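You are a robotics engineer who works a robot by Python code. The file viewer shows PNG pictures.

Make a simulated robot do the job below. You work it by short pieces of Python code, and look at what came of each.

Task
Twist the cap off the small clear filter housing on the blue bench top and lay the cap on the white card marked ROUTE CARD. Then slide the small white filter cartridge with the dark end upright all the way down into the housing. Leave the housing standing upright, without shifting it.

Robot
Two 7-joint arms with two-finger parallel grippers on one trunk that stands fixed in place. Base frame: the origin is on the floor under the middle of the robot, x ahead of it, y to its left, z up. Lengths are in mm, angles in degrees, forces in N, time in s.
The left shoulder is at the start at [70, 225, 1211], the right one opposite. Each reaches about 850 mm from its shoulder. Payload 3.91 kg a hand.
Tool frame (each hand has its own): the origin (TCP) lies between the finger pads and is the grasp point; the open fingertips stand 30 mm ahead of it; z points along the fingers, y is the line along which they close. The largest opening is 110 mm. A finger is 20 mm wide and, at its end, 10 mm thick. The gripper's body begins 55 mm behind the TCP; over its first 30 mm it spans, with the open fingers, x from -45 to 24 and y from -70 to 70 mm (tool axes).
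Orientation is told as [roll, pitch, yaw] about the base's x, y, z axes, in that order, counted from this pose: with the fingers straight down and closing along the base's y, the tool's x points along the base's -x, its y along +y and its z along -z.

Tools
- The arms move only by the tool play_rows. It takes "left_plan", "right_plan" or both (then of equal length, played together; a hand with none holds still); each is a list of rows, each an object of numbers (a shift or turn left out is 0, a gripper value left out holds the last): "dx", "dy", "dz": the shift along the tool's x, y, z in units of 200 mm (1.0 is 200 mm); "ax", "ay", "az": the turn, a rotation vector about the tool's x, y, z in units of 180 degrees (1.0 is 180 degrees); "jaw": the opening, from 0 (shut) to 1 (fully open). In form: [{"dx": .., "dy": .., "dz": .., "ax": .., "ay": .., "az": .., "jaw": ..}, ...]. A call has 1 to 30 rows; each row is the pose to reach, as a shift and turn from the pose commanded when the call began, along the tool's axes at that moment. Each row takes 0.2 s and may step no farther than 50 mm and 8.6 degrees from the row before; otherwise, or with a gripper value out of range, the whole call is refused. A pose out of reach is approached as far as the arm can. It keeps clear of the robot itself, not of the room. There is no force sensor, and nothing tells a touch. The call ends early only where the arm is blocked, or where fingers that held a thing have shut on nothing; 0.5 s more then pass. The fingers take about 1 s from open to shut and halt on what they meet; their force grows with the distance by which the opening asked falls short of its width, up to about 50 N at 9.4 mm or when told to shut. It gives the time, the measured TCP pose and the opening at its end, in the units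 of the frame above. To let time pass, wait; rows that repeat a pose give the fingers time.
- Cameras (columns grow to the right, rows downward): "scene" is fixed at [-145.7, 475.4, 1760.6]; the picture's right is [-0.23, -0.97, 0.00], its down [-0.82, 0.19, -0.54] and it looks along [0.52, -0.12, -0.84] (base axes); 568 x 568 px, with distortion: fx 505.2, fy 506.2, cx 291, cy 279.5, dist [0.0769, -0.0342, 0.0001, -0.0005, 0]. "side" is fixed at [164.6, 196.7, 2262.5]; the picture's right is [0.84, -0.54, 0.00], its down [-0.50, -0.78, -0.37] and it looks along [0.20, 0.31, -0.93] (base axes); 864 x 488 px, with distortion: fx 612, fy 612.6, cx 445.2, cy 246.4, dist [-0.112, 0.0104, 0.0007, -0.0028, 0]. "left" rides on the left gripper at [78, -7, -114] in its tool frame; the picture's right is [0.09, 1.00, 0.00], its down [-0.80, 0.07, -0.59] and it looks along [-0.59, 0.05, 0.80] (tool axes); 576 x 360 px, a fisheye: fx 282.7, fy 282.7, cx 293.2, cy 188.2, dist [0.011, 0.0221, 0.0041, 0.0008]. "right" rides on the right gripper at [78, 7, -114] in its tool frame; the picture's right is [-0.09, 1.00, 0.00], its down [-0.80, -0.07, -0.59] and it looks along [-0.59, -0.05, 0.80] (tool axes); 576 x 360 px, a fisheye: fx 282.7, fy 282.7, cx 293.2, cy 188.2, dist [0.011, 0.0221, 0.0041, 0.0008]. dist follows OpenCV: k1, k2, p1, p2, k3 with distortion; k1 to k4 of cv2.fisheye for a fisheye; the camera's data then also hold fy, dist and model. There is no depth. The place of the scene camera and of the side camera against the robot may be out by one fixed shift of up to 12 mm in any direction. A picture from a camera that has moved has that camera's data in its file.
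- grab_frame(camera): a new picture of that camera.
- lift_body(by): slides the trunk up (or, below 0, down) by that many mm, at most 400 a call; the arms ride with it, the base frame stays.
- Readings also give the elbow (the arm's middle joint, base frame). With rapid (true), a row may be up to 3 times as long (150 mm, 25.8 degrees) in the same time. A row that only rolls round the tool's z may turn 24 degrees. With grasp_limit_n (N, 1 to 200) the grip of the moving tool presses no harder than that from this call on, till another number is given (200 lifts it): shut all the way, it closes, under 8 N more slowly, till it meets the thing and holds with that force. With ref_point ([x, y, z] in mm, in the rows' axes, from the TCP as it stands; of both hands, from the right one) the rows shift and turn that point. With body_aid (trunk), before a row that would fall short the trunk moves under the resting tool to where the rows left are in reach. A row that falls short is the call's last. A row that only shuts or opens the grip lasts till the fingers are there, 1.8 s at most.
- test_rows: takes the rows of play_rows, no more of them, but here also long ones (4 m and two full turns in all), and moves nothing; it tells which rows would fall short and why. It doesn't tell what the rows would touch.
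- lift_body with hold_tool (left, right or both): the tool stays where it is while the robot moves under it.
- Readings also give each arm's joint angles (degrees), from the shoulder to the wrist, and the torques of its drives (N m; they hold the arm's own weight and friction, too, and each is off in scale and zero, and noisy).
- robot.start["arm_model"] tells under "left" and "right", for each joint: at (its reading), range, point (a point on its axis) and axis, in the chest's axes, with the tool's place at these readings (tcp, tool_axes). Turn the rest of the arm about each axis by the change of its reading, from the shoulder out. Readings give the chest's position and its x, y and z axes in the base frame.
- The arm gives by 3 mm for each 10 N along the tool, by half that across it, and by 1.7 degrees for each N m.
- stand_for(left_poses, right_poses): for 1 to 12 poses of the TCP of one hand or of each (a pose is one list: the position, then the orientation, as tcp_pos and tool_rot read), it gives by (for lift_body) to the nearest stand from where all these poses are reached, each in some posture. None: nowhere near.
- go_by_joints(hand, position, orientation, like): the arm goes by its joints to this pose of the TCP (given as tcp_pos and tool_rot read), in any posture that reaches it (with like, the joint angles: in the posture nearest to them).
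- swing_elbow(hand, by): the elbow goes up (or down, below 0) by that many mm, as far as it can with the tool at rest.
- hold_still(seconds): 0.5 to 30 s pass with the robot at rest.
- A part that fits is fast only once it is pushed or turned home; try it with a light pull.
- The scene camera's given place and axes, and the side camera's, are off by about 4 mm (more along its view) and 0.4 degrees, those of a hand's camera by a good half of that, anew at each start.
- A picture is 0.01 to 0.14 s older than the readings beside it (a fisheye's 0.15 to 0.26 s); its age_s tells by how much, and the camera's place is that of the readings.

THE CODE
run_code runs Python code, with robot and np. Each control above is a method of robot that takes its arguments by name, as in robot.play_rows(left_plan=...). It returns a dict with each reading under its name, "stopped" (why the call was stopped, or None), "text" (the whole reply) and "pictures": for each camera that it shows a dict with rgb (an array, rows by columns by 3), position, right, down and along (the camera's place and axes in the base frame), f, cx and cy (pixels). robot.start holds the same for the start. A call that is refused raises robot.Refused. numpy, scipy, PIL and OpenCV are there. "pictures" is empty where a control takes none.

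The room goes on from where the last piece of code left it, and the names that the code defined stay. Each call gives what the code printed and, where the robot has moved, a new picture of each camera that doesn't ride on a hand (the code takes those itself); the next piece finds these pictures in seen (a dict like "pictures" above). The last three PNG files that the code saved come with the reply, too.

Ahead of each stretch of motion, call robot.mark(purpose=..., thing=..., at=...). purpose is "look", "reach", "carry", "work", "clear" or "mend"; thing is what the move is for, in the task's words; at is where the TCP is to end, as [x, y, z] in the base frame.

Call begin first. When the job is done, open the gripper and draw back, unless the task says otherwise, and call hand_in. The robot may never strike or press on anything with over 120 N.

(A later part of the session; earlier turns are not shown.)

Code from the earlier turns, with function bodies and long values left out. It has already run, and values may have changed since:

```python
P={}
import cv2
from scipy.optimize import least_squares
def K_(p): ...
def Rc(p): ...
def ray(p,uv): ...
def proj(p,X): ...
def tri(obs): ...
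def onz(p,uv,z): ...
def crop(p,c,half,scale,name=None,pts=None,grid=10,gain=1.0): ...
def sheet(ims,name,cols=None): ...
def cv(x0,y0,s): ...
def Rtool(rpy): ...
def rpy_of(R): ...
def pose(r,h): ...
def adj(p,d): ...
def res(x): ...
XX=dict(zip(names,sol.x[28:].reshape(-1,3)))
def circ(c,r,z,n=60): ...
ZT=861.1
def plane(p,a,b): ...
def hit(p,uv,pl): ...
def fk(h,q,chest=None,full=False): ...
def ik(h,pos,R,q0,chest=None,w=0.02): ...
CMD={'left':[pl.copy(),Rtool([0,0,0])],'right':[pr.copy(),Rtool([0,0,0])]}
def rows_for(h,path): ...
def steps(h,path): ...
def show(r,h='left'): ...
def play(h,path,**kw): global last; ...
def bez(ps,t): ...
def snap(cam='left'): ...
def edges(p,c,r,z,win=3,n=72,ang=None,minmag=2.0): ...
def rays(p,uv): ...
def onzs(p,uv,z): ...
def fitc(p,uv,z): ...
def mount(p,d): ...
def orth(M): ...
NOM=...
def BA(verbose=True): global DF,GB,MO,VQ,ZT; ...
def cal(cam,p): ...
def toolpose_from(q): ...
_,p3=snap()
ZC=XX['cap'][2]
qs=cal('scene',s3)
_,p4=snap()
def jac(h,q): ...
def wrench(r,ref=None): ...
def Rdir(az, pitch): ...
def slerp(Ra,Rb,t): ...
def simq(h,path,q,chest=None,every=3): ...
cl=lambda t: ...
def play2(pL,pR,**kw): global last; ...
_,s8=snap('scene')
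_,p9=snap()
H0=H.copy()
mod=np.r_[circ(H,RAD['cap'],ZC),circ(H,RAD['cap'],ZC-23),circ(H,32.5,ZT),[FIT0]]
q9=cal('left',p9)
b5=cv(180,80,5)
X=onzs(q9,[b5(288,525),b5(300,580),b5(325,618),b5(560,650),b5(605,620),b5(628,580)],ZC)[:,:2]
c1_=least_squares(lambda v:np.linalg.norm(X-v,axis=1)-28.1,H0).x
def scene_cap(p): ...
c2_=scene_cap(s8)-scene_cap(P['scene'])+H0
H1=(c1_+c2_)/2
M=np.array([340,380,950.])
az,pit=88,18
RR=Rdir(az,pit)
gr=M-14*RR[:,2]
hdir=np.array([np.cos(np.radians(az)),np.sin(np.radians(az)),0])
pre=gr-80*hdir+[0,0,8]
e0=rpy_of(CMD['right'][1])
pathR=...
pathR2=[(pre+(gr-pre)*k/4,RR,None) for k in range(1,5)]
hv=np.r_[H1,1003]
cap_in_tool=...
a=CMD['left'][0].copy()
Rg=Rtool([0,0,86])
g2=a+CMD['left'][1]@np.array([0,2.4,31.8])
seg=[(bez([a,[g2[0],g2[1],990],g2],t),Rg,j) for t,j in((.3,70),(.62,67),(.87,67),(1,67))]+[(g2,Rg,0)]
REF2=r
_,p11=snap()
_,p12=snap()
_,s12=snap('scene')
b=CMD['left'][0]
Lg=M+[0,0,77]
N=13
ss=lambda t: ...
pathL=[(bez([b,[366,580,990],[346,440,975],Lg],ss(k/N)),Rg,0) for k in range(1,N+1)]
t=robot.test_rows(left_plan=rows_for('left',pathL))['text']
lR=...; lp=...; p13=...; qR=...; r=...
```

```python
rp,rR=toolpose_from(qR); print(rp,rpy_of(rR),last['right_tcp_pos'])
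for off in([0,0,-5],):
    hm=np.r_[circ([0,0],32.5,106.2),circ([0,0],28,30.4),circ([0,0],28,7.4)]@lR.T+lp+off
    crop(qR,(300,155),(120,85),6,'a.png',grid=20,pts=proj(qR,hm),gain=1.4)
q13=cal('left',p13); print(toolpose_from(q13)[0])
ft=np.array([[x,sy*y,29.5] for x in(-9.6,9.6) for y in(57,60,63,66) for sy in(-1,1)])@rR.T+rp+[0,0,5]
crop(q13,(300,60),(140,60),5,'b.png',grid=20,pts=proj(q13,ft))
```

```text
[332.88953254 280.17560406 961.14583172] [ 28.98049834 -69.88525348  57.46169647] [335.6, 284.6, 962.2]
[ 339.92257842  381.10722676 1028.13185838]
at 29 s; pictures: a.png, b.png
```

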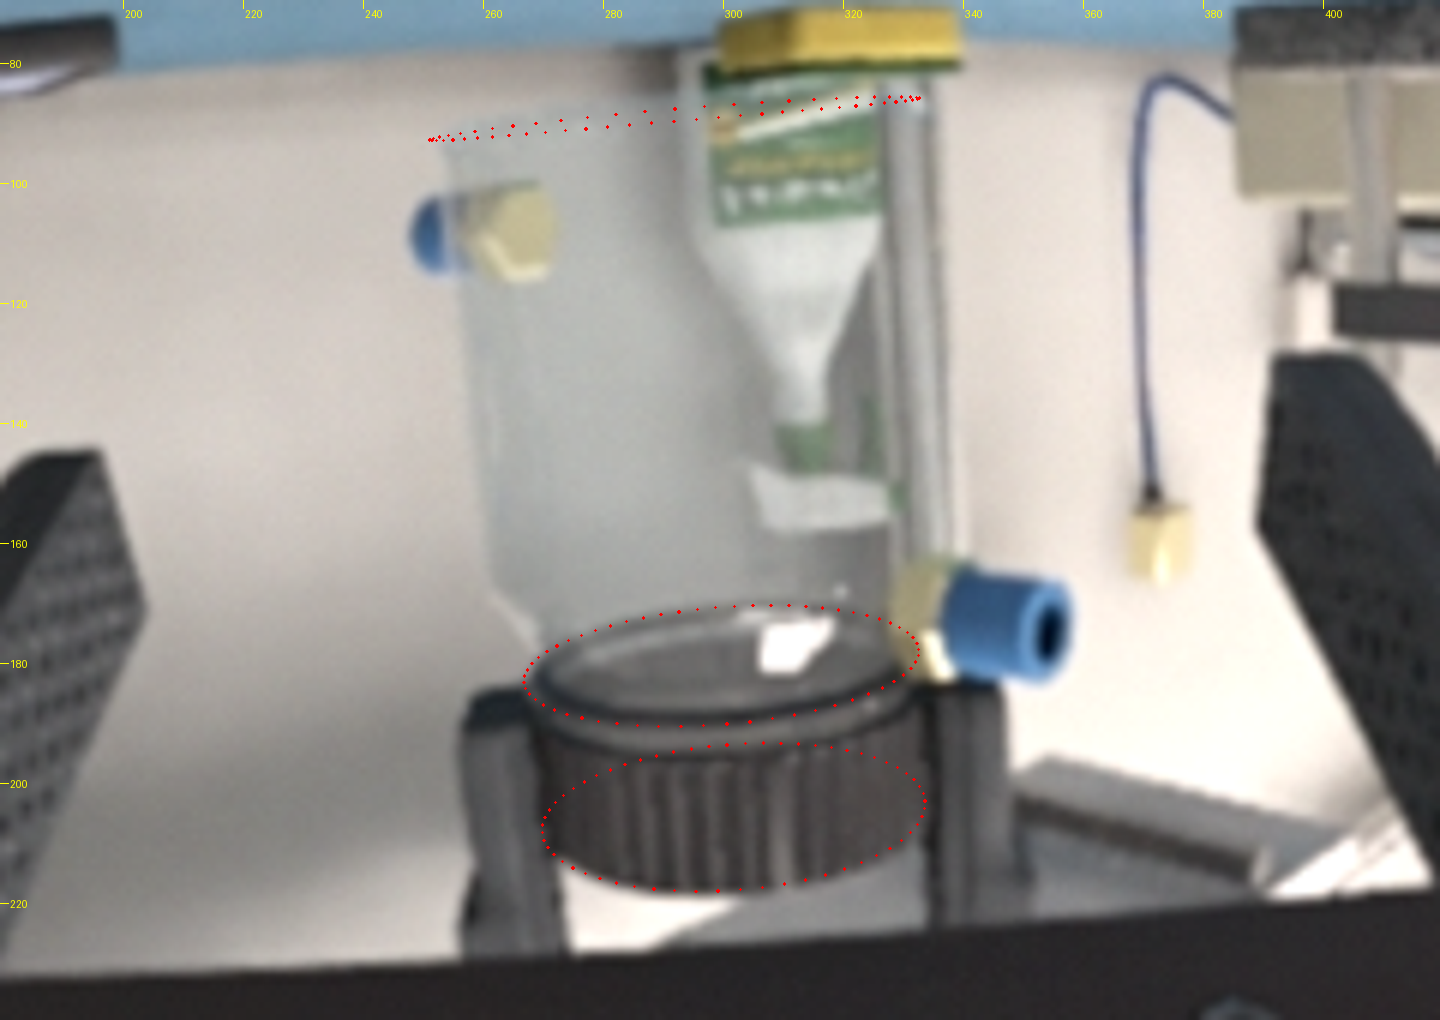

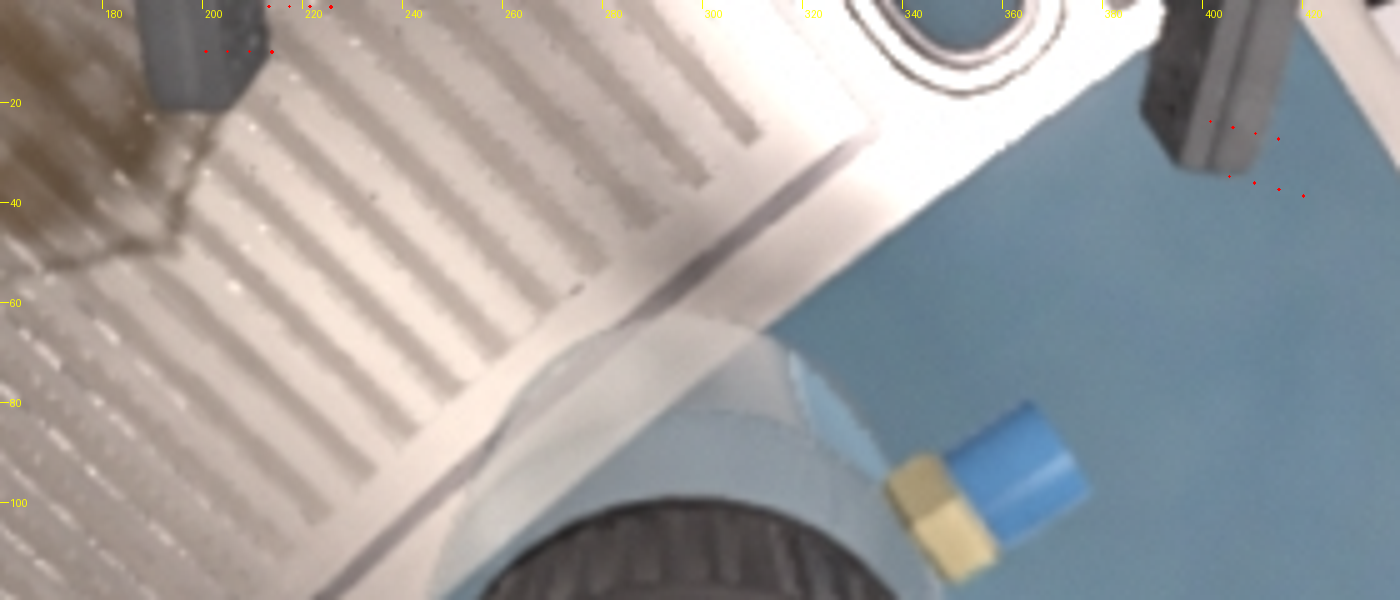

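```python
def toolpose_from(q,h='left'):
    m=mount(NOM[h],MO[h]); R=Rc(q).T@Rc(m); return q['position']-R@m['position'],R
rp,rR=toolpose_from(qR,'right'); print(rp,rpy_of(rR),last['right_tcp_pos'],last['right_tool_rot'])
b5=cv(160,0,5); ob=np.array([b5(270,62),b5(232,111),b5(1141,112),b5(1181,168)])
T4=np.array([[9.6,-57.1,29.3],[-9.6,-57.1,29.3],[9.6,57.1,29.3],[-9.6,57.1,29.3]])
so=least_squares(lambda v:(proj(q13,T4@rR.T+v)-ob).ravel(),rp); print(so.x,so.fun.round(1))
lp2,lR2=toolpose_from(q13)
gc=np.array([0.5,0,76.2])
print('left cam:',rR.T@(lp2+lR2@gc-so.x),(lp2+lR2@gc-so.x))
print('right cam:',rR.T@(lp+lR@gc+[-1.2,0,-5]-rp),(lp+lR@gc+[-1.2,0,-5]-rp))
print('readings:',lp+lR@gc-last['right_tcp_pos'])
```

```text
[334.8663883  285.69193359 962.28340179] [  0.4006892  -72.14962145  87.58849381] [335.6, 284.6, 962.2] [0.4, -72.1, 87.8]
[337.24905229 284.09518542 962.76278676] [ 0.  -0.7 -0.1 -0.1  0.1  0.3 -0.3  0.5]
left cam: [-19.2928018    0.7505192   95.23564263] [  2.65013796  96.53243166 -10.82415882]
right cam: [-15.21168708   0.86911005  96.13470669] [  2.50864974  96.14191107 -14.98415839]
readings: [ 2.97503803 97.23384466 -9.9007566 ]
at 29 s; pictures: none, as the robot has not moved
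```

```python
a=CMD['right'][0].copy(); gr=a+np.array([2.6,96.4,-12.5])-17*RR[:,2]
seg=[(a+(gr-a)*t,RR,j) for t,j in((.15,104),(.38,98),(.62,92),(.85,86),(1,84))]
robot.mark(purpose='reach',thing='filter housing (hold its body)',at=[float(v) for v in gr])
r=play('right',seg)
_,pR3=snap('right'); _,p14=snap()
crop(pR3,(288,180),(288,180),2,'a.png',grid=20,gain=1.3)
crop(p14,(288,180),(288,180),3,'b.png',grid=20)
```

```text
t 30.8 stopped None | pos [341.9, 365.0, 955.7] rot [1.0, -72.3, 87.4] w 83.4 
 q [82.6, -12.3, -117.4, 82.8, 9.3, -8.5, 88.5] 
 tau [14.36, -1.98, 9.53, -0.72, 1.81, -0.03, 0.01] elbow [355.6, -143.8, 1163.9] chest [3.9, 2.2, 1212.6] 
 cmd [338.8 367.  955.1] [  0. -72.  88.]
at 31 s; pictures: scene, side, a.png, b.png
```

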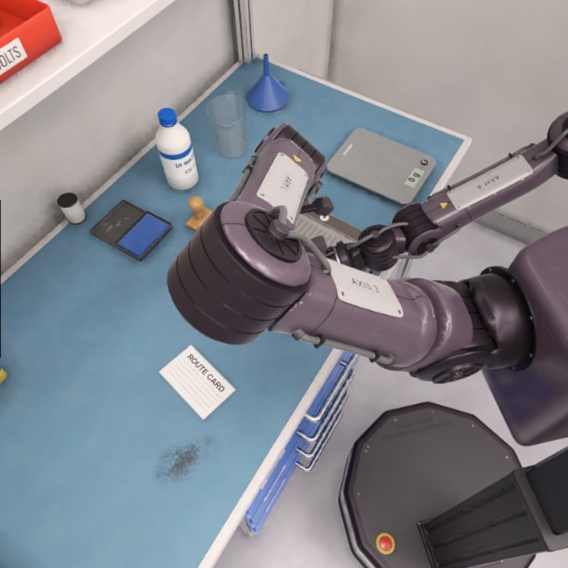

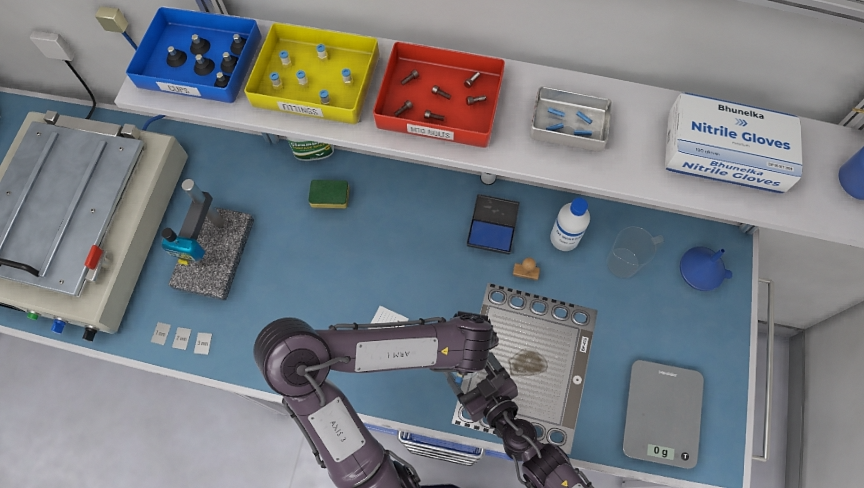

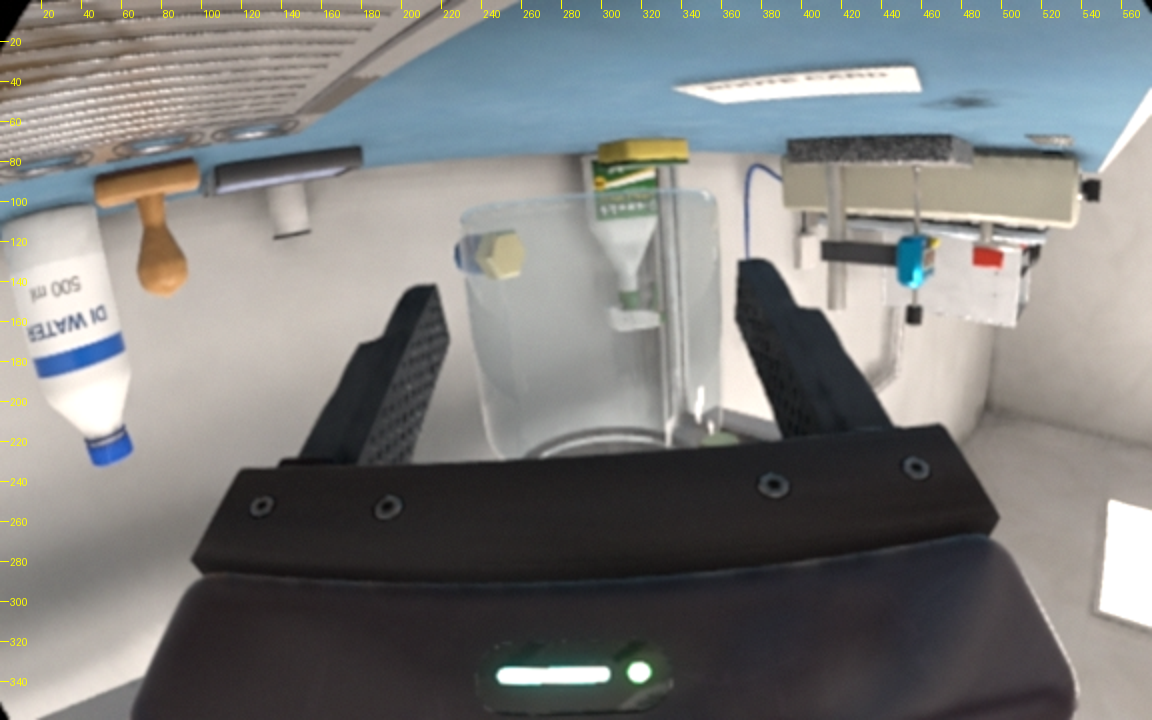

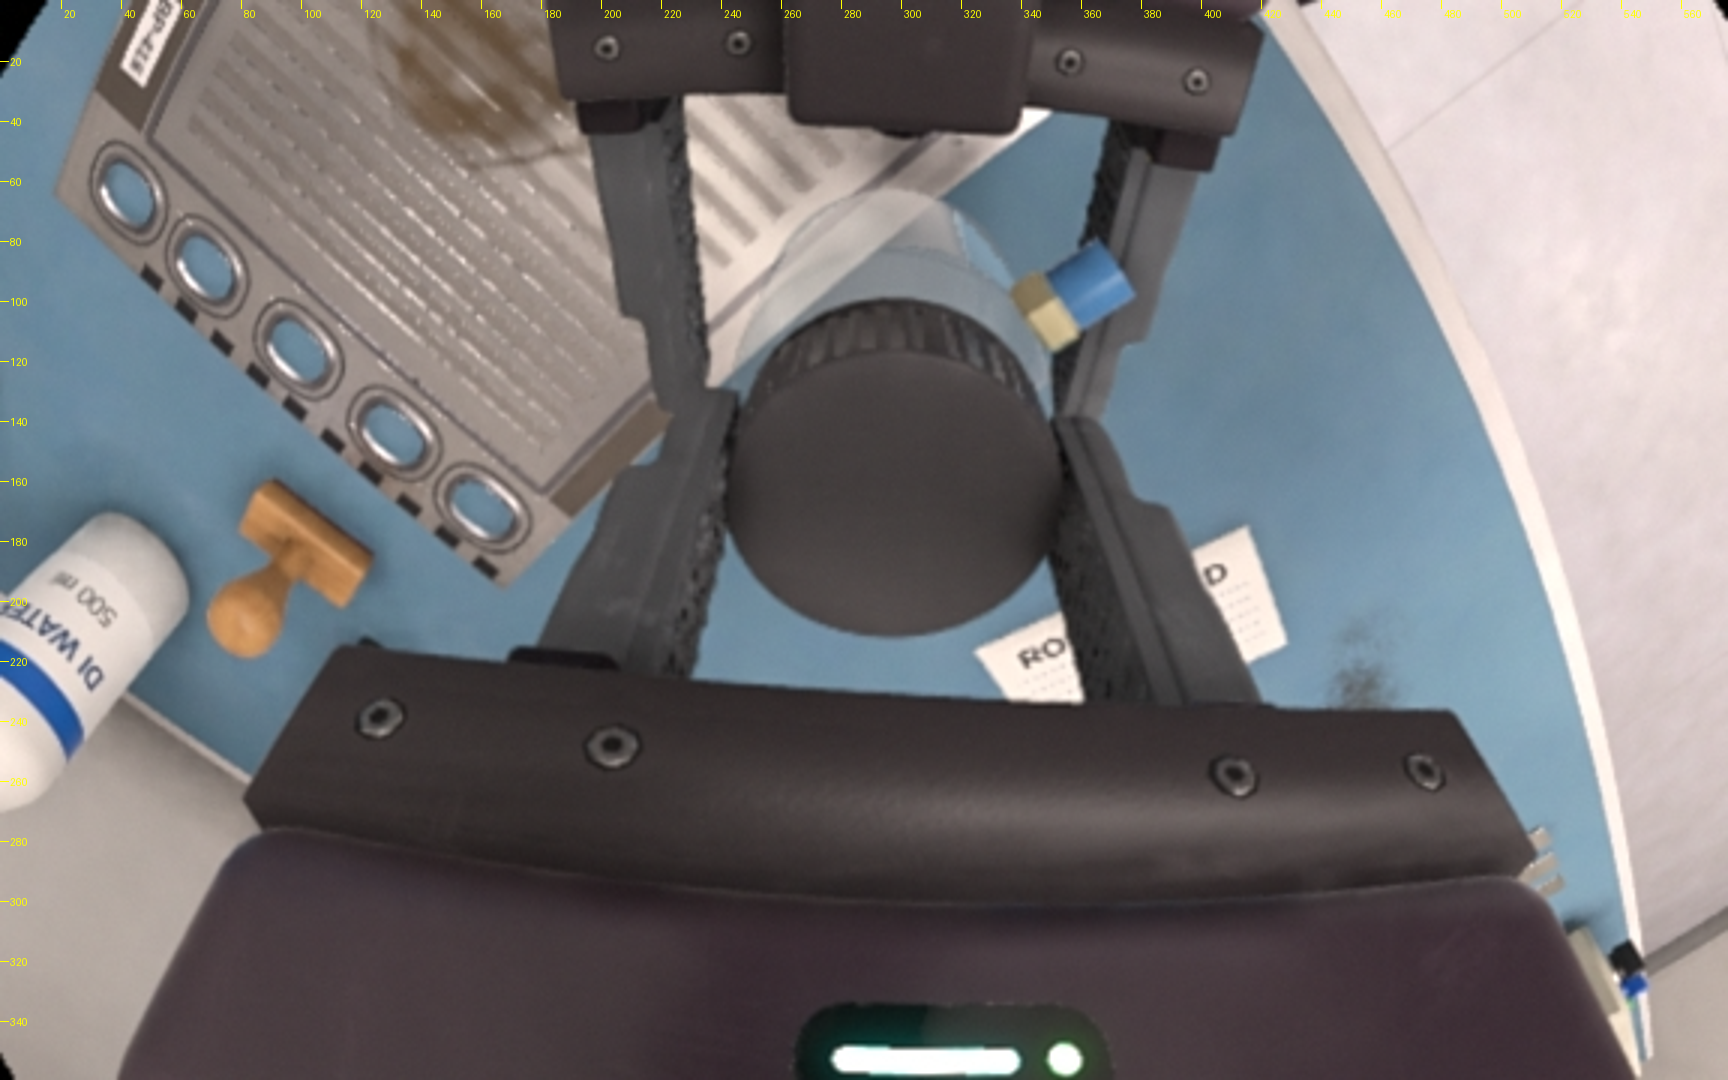

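```python
gr=gr+[-1.4,0,0]
r=play('right',[(gr,RR,0),(gr,RR,0)]); show(r,'left'); REF3=r
_,p15=snap(); _,pR4=snap('right')
if 58<r['right_gripper_width']<68:
    robot.mark(purpose='work',thing='cap of the filter housing (twist loose)',at=[float(v) for v in Lg])
    r=play('left',[(Lg+[0,0,a_/360*3],Rtool([0,0,86+a_]),0) for a_ in(3,7,12,18,25,32,38,40)]); show(r,'right'); print(wrench(r,REF3))
    _,p16=snap(); _,pR5=snap('right')
    sheet([crop(p,(300,110),(120,110),4) for p in(p15,p16)],'a.png')
    sheet([crop(p,(300,160),(120,90),4,gain=1.3) for p in(pR4,pR5)],'b.png')
```

```text
t 32.0 stopped None | pos [338.2, 366.9, 954.9] rot [0.3, -72.1, 88.0] w 63.9 
 q [82.6, -12.4, -117.4, 83.1, 9.1, -9.0, 88.3] 
 tau [13.86, -1.84, 8.69, -0.85, 1.55, -0.03, 0.03] elbow [358.7, -143.3, 1166.6] chest [3.9, 2.2, 1212.6] 
 cmd [337.4 367.  955.1] [  0. -72.  88.]
t 32.0 stopped None | pos [338.6, 380.9, 1028.0] rot [-0.1, 0.0, 86.0] w 54.3 
 q [4.6, 132.3, -10.6, 130.5, -57.0, 27.9, -140.8] 
 tau [6.87, 9.55, 5.83, -5.03, 0.0, 0.02, 0.03] elbow [74.9, 447.8, 1410.9] chest [3.9, 2.2, 1212.6] 
 cmd [ 340.  380. 1027.] [ 0.  0. 86.]
t 33.9 stopped None | pos [340.3, 381.9, 1026.7] rot [-0.2, -0.2, 126.1] w 54.3 
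 q [5.2, 128.0, -8.8, 129.9, -62.3, 26.3, -102.0] 
 tau [7.15, 9.94, 5.7, -4.78, -0.01, -0.21, 0.01] elbow [73.4, 462.0, 1393.0] chest [4.0, 2.2, 1212.6] 
 cmd [ 340.   380.  1027.3] [  0.   0. 126.]
t 33.9 stopped None | pos [337.6, 366.3, 954.0] rot [0.3, -72.0, 87.9] w 63.1 
 q [82.5, -12.5, -117.4, 82.8, 8.9, -9.0, 88.4] 
 tau [14.28, -2.17, 9.51, -0.64, 1.92, 0.1, -0.02] elbow [356.4, -142.7, 1166.7] chest [4.0, 2.2, 1212.6] 
 cmd [337.4 367.  955.1] [  0. -72.  88.]
[-1.16 -0.06 -0.2   0.16 -0.4  -0.02]
at 34 s; pictures: scene, side, a.png, b.png
```

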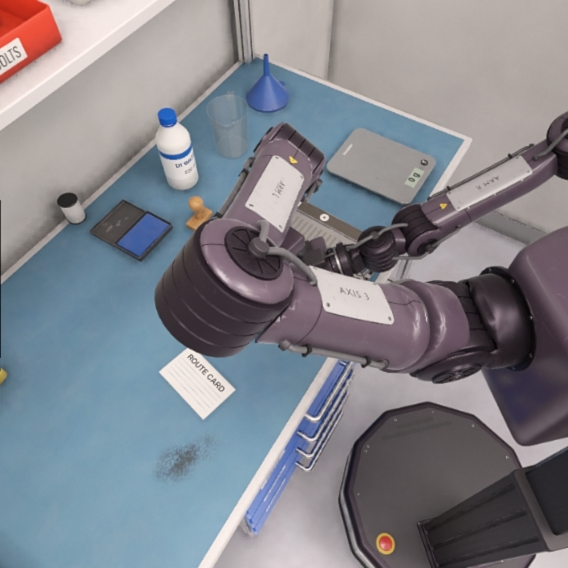

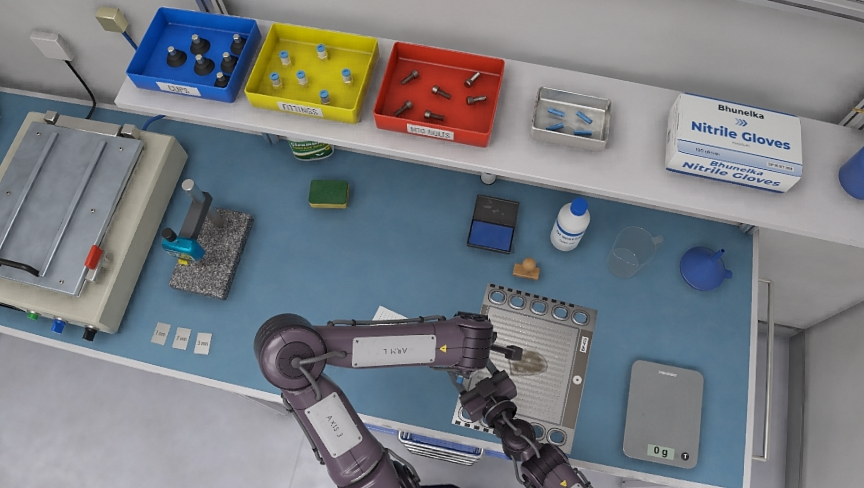

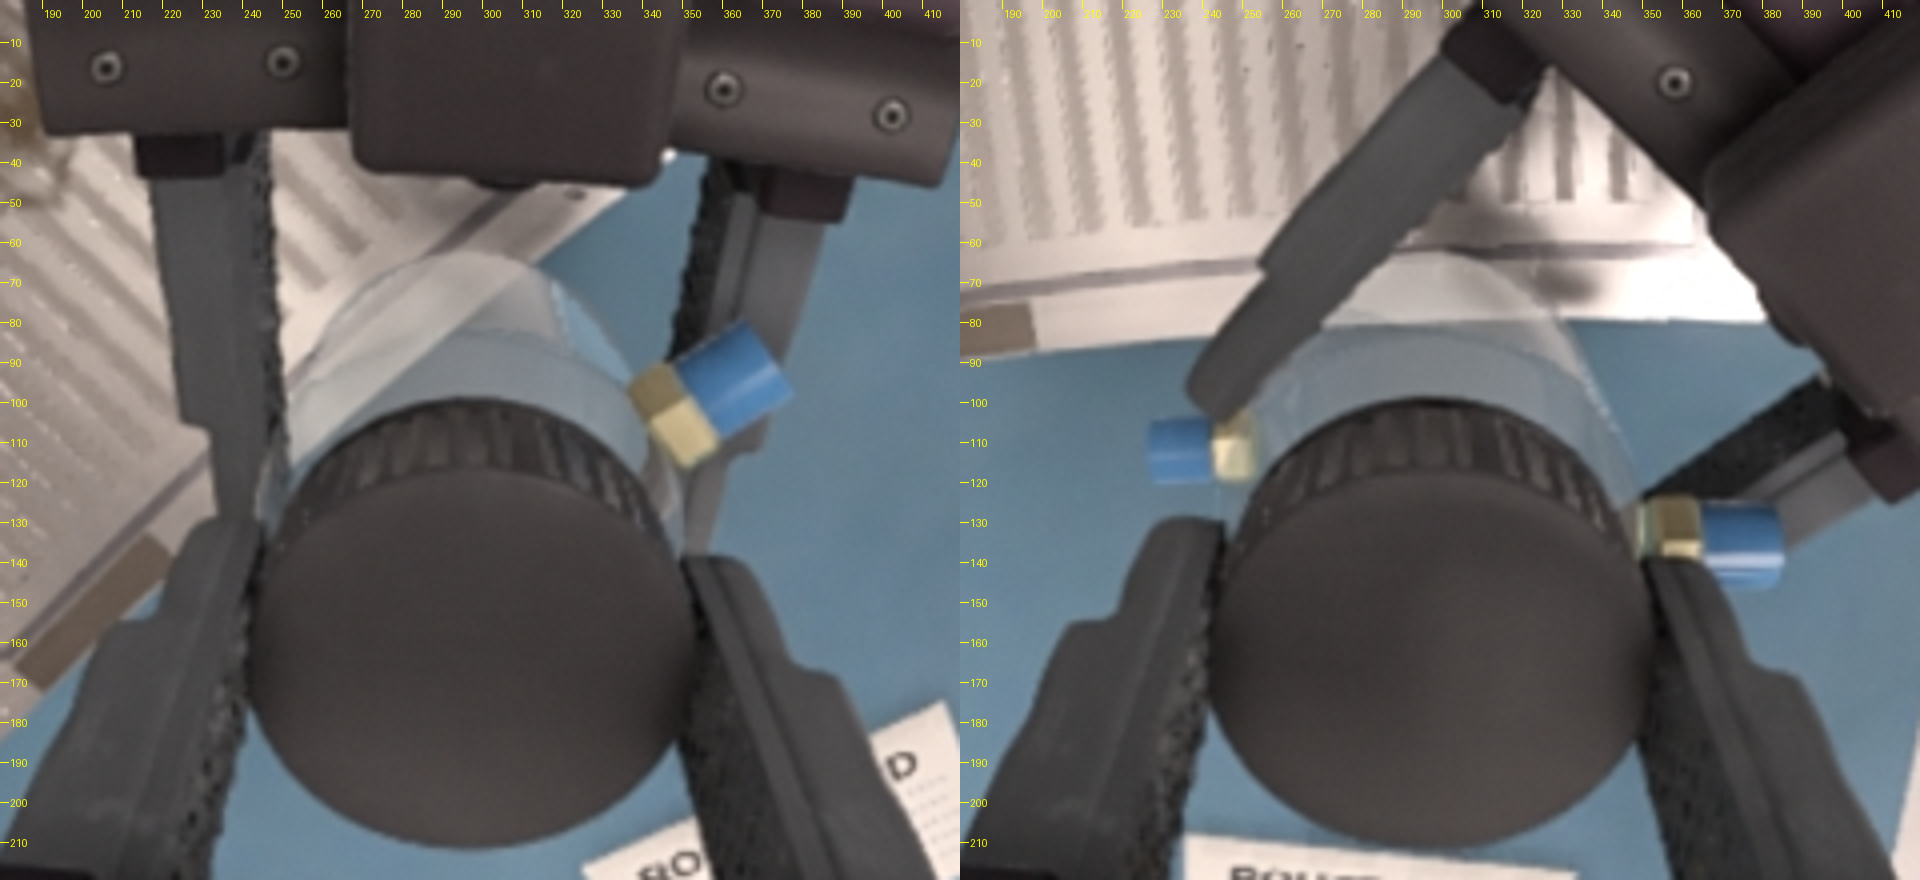

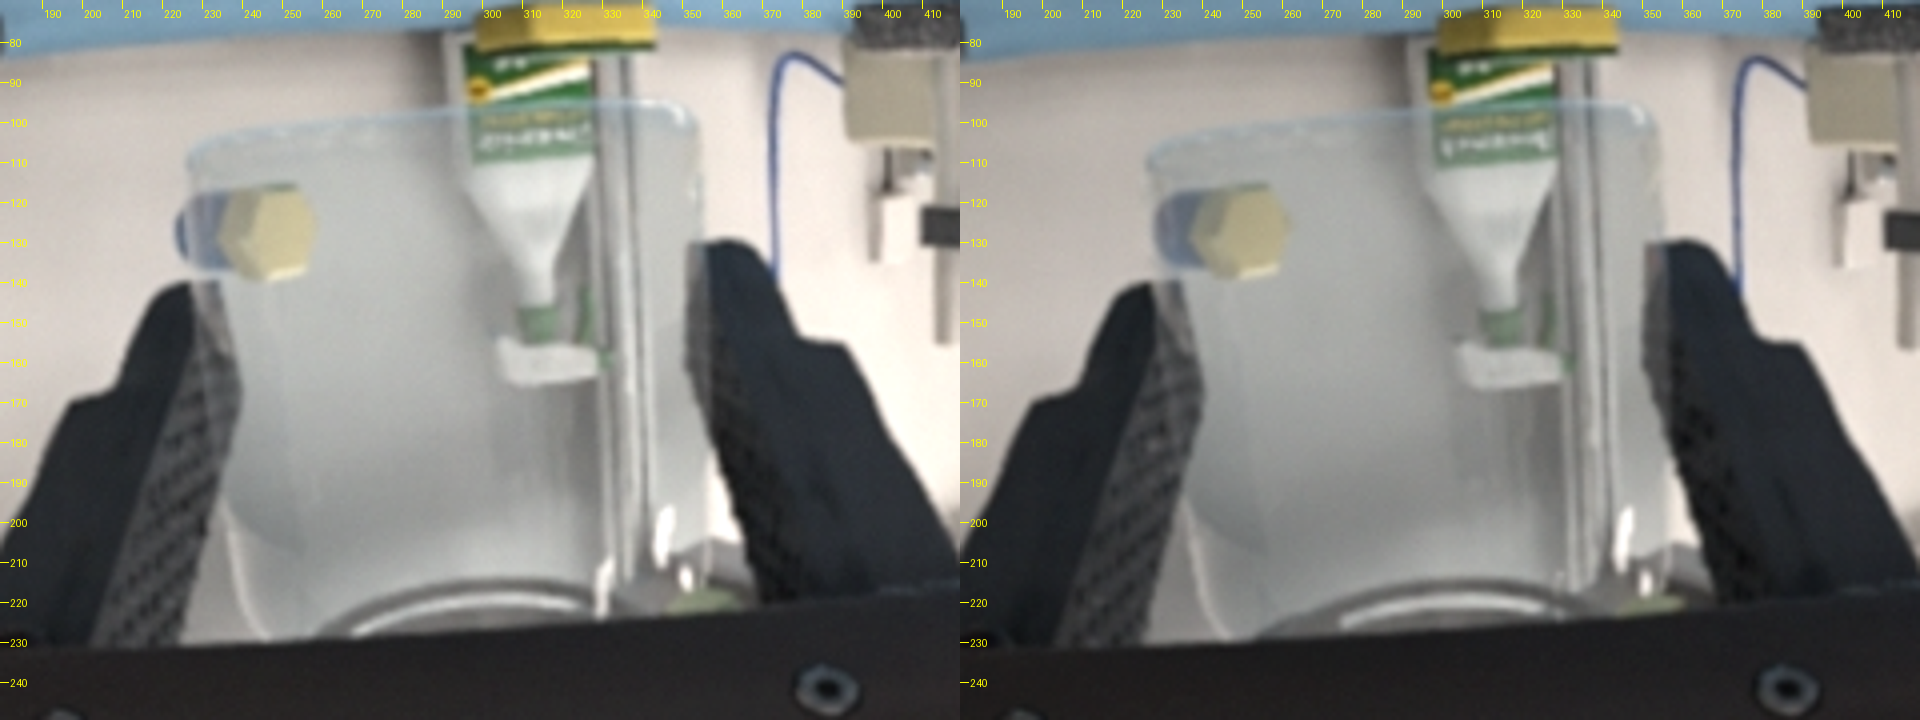

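```python
mL=mount(NOM['left'],MO['left'])
def fit_angle(p,box,z):
    x0,y0,x1,y1=box; im=p['rgb'][y0:y1,x0:x1].astype(float)
    hsv=cv2.cvtColor(im.astype(np.uint8),cv2.COLOR_RGB2HSV)
    m=((hsv[...,0]>=103)&(hsv[...,0]<118)&(hsv[...,1]>95)).astype(np.uint8)
    m=cv2.morphologyEx(m,cv2.MORPH_CLOSE,np.ones((5,5)))
    n,lab,st,cen=cv2.connectedComponentsWithStats(m); i=1+st[1:,4].argmax(); uv=cen[i]+[x0,y0]
    X=onzs(mL,[uv],z)[0]; return round(np.degrees(np.arctan2(X[1],X[0]-.6)),1),np.hypot(X[0]-.6,X[1]).round(1),uv.round(1),st[i,4]
print(fit_angle(p4,(350,85,390,120),44.4),fit_angle(p15,(340,72,385,115),40.8),fit_angle(p16,(360,120,390,150),41.1))
Rl2=CMD['left'][1]
r=play('left',[(Lg+[0,0,4],Rl2,0)]); show(r,'right'); print(wrench(r,REF3))
_,p17=snap(); _,pR6=snap('right'); print(fit_angle(p17,(360,120,390,150),41.1))
sheet([crop(p,(300,110),(120,110),4) for p in(p16,p17)],'a.png')
sheet([crop(p,(300,160),(120,90),4,gain=1.3) for p in(pR5,pR6)],'b.png')
```

```text
(np.float64(58.2), np.float64(46.7), array([368.7, 104.9]), np.int32(444)) (np.float64(47.2), np.float64(46.6), array([363.2,  94.2]), np.int32(439)) (np.float64(78.7), np.float64(47.2), array([375., 132.]), np.int32(200))
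t 34.4 stopped None | pos [340.2, 382.4, 1026.4] rot [-0.3, -0.3, 126.3] w 54.3 
 q [5.5, 128.2, -8.6, 130.1, -62.5, 26.5, -101.9] 
 tau [7.68, 11.21, 6.92, -4.31, -0.04, 0.29, 0.0] elbow [75.2, 464.8, 1396.4] chest [3.9, 2.1, 1212.6] 
 cmd [ 340.  380. 1031.] [  0.   0. 126.]
t 34.4 stopped None | pos [337.8, 367.4, 957.0] rot [0.1, -72.1, 88.1] w 63.1 
 q [82.6, -12.4, -117.3, 83.1, 9.1, -9.1, 88.3] 
 tau [14.08, -0.8, 7.99, -0.63, 0.93, -0.23, 0.12] elbow [356.1, -143.3, 1167.5] chest [3.9, 2.1, 1212.6] 
 cmd [337.4 367.  955.1] [  0. -72.  88.]
[-2.11 -3.42  4.99  0.54 -0.11 -0.03]
(np.float64(80.3), np.float64(47.2), array([375.1, 134. ]), np.int32(196))
at 34 s; pictures: scene, side, a.png, b.png
```

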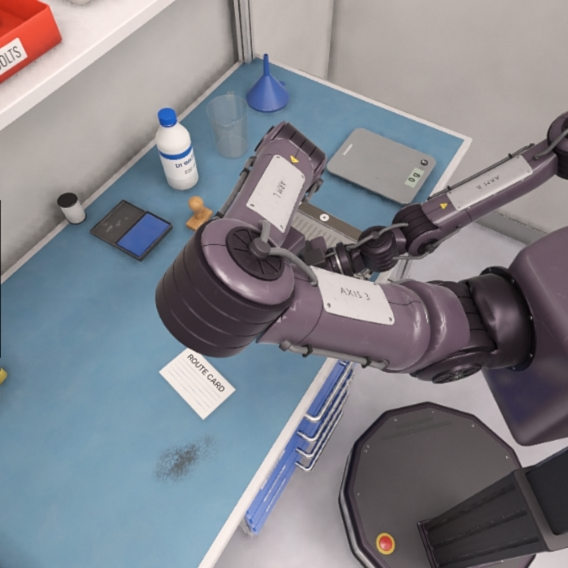

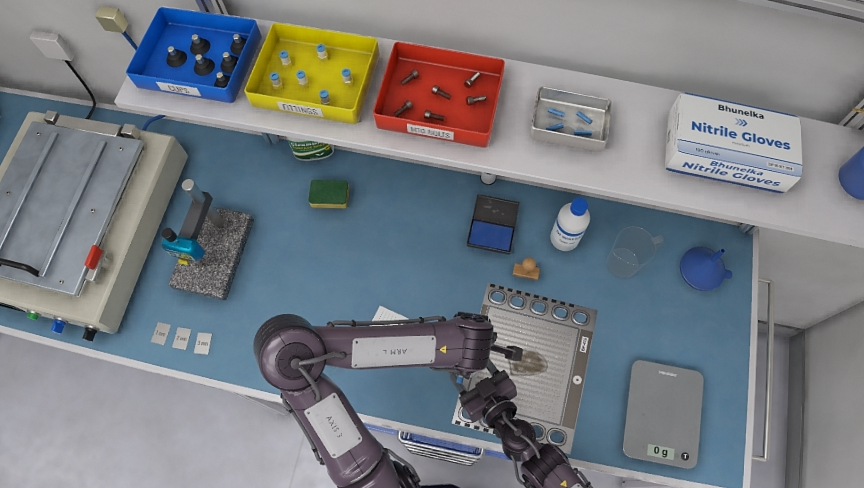

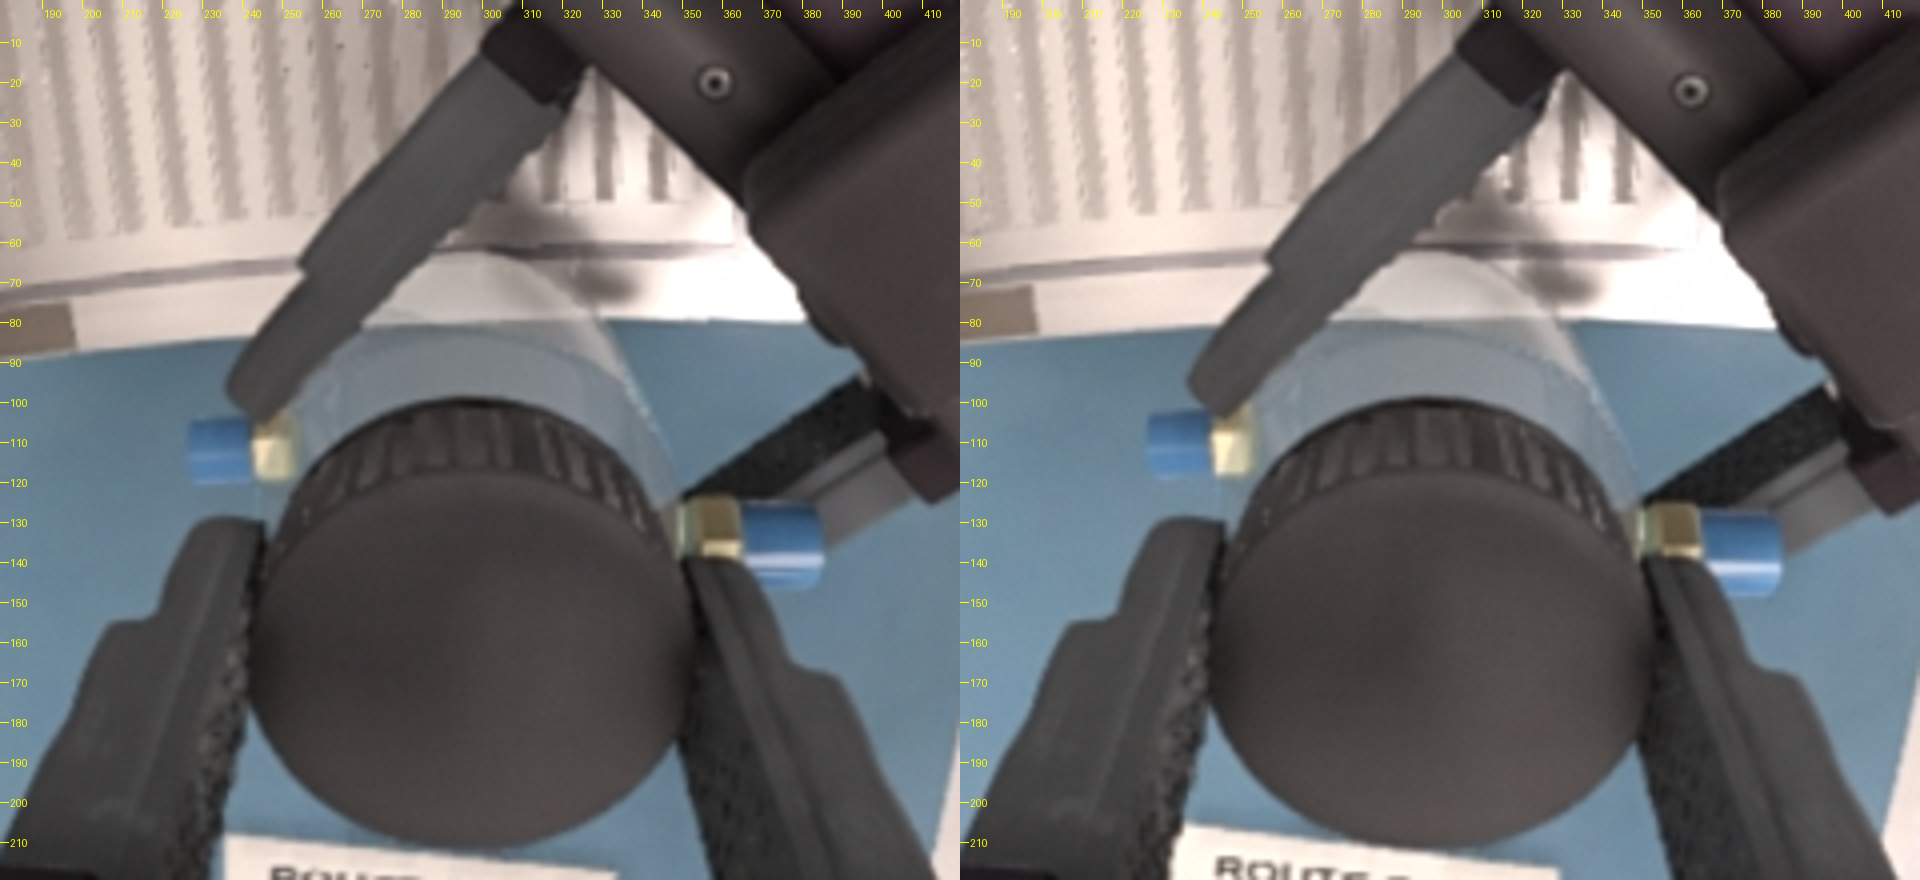

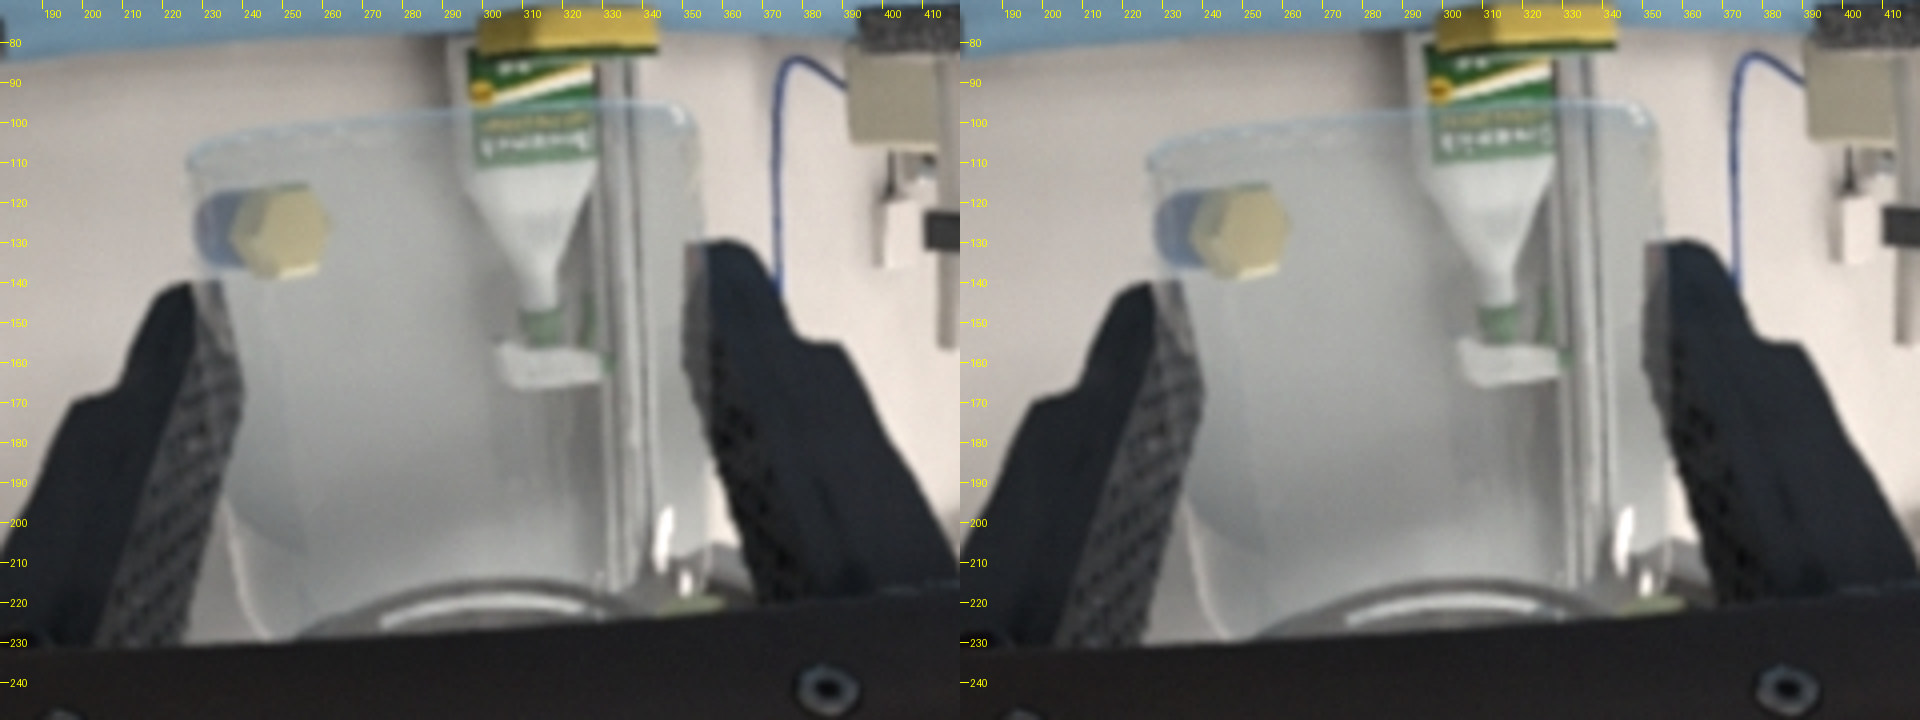

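```python
print(np.degrees(np.arctan2(*(onzs(mL,[(375.5,137.7)],41.1)[0][[1,0]]-[0,.6]))))
park=np.array([345,170,1115.])
robot.mark(purpose='clear',thing='filter housing (right hand lets go)',at=[float(v) for v in gr])
r=play('right',[(gr,RR,100)])
_,p18=snap(); print(fit_angle(p18,(360,120,390,150),41.1))
N=14; b=CMD['left'][0].copy(); T=np.array([370.9,656.2,977.5]); YH=112.6
pathL=[(bez([b,[347,450,975],[369,640,1000],T],ss(k/N)),Rtool([0,0,126+(YH-126)*cl((k-2)/(N-3))]),0) for k in range(1,N+1)]
pathR=[(bez([gr,gr+[0,-120,10],park],ss(k/N)),RR,100) for k in range(1,N+1)]
t=robot.test_rows(left_plan=rows_for('left',pathL),right_plan=rows_for('right',pathR))['text']; print(t,steps('left',pathL),steps('right',pathR))
if t.startswith('every') and r['right_gripper_width']>90 and abs(fit_angle(p18,(360,120,390,150),41.1)[0]-80)<5:
    robot.mark(purpose='carry',thing='filter housing (back onto its own spot)',at=[370.9,656.2,972])
    r=play2(pathL,pathR)
    _,p19=snap(); _,s19=snap('scene'); print(fit_angle(p19,(360,120,390,150),41.1),cap_in_tool(p19,7.5,win=2.5)[:2])
    q=cal('left',p19)
    crop(q,(288,180),(288,180),3,'a.png',grid=20,pts=proj(q,np.r_[circ(H0,32.2,ZT+5),[XX[n] for n in('c1','c2','c4','ink1','ink2','cart','knob')]]))
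    sheet([crop(P['scene'],(125,305),35,10,gain=1.3,pts=proj(qs,mod)),crop(s19,(125,305),35,10,gain=1.3,pts=proj(qs,mod+[0,0,5]))],'b.png')
```

```text
83.34466377404652
t 36.0 stopped None | pos [336.4, 365.5, 957.0] rot [0.2, -72.2, 87.8] w 100.0 
 q [82.5, -12.3, -117.3, 83.3, 9.1, -9.2, 88.2] 
 tau [14.48, -1.14, 9.41, -0.21, 1.74, -0.03, 0.01] elbow [355.8, -144.4, 1164.8] chest [3.9, 2.2, 1212.6] 
 cmd [337.4 367.  955.1] [  0. -72.  88.]
(np.float64(80.3), np.float64(48.2), array([376.5, 133.9]), np.int32(247))
every row is in reach (np.float64(31.8), np.float64(1.2)) (np.float64(23.5), np.float64(0.0))
t 39.3 stopped None | pos [369.1, 657.6, 976.9] rot [-0.1, 0.1, 112.5] w 54.3 
 q [-20.2, 124.2, -23.9, 77.8, -48.1, 40.2, -154.8] 
 tau [9.1, 16.74, 4.86, -7.11, 0.14, -0.06, 0.01] elbow [142.4, 480.7, 1359.2] chest [4.2, 3.3, 1211.7] 
 cmd [370.9 656.2 977.5] [  0.    0.  112.6]
t 39.3 stopped None | pos [345.3, 169.2, 1117.5] rot [0.2, -72.1, 87.8] w 100.0 
 q [109.6, 29.0, -112.4, 125.8, 1.6, -4.2, 98.2] 
 tau [13.35, 0.24, 8.49, -2.3, 1.87, -0.1, -0.04] elbow [329.7, -355.1, 1294.0] chest [4.2, 3.3, 1211.7] 
 cmd [ 345.  170. 1115.] [  0. -72.  88.]
(np.float64(82.9), np.float64(47.7), array([375.5, 137.1]), np.int32(327)) (array([0.66, 0.01, 7.45]), np.float64(0.07))
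at 39 s; pictures: scene, side, a.png, b.png
```

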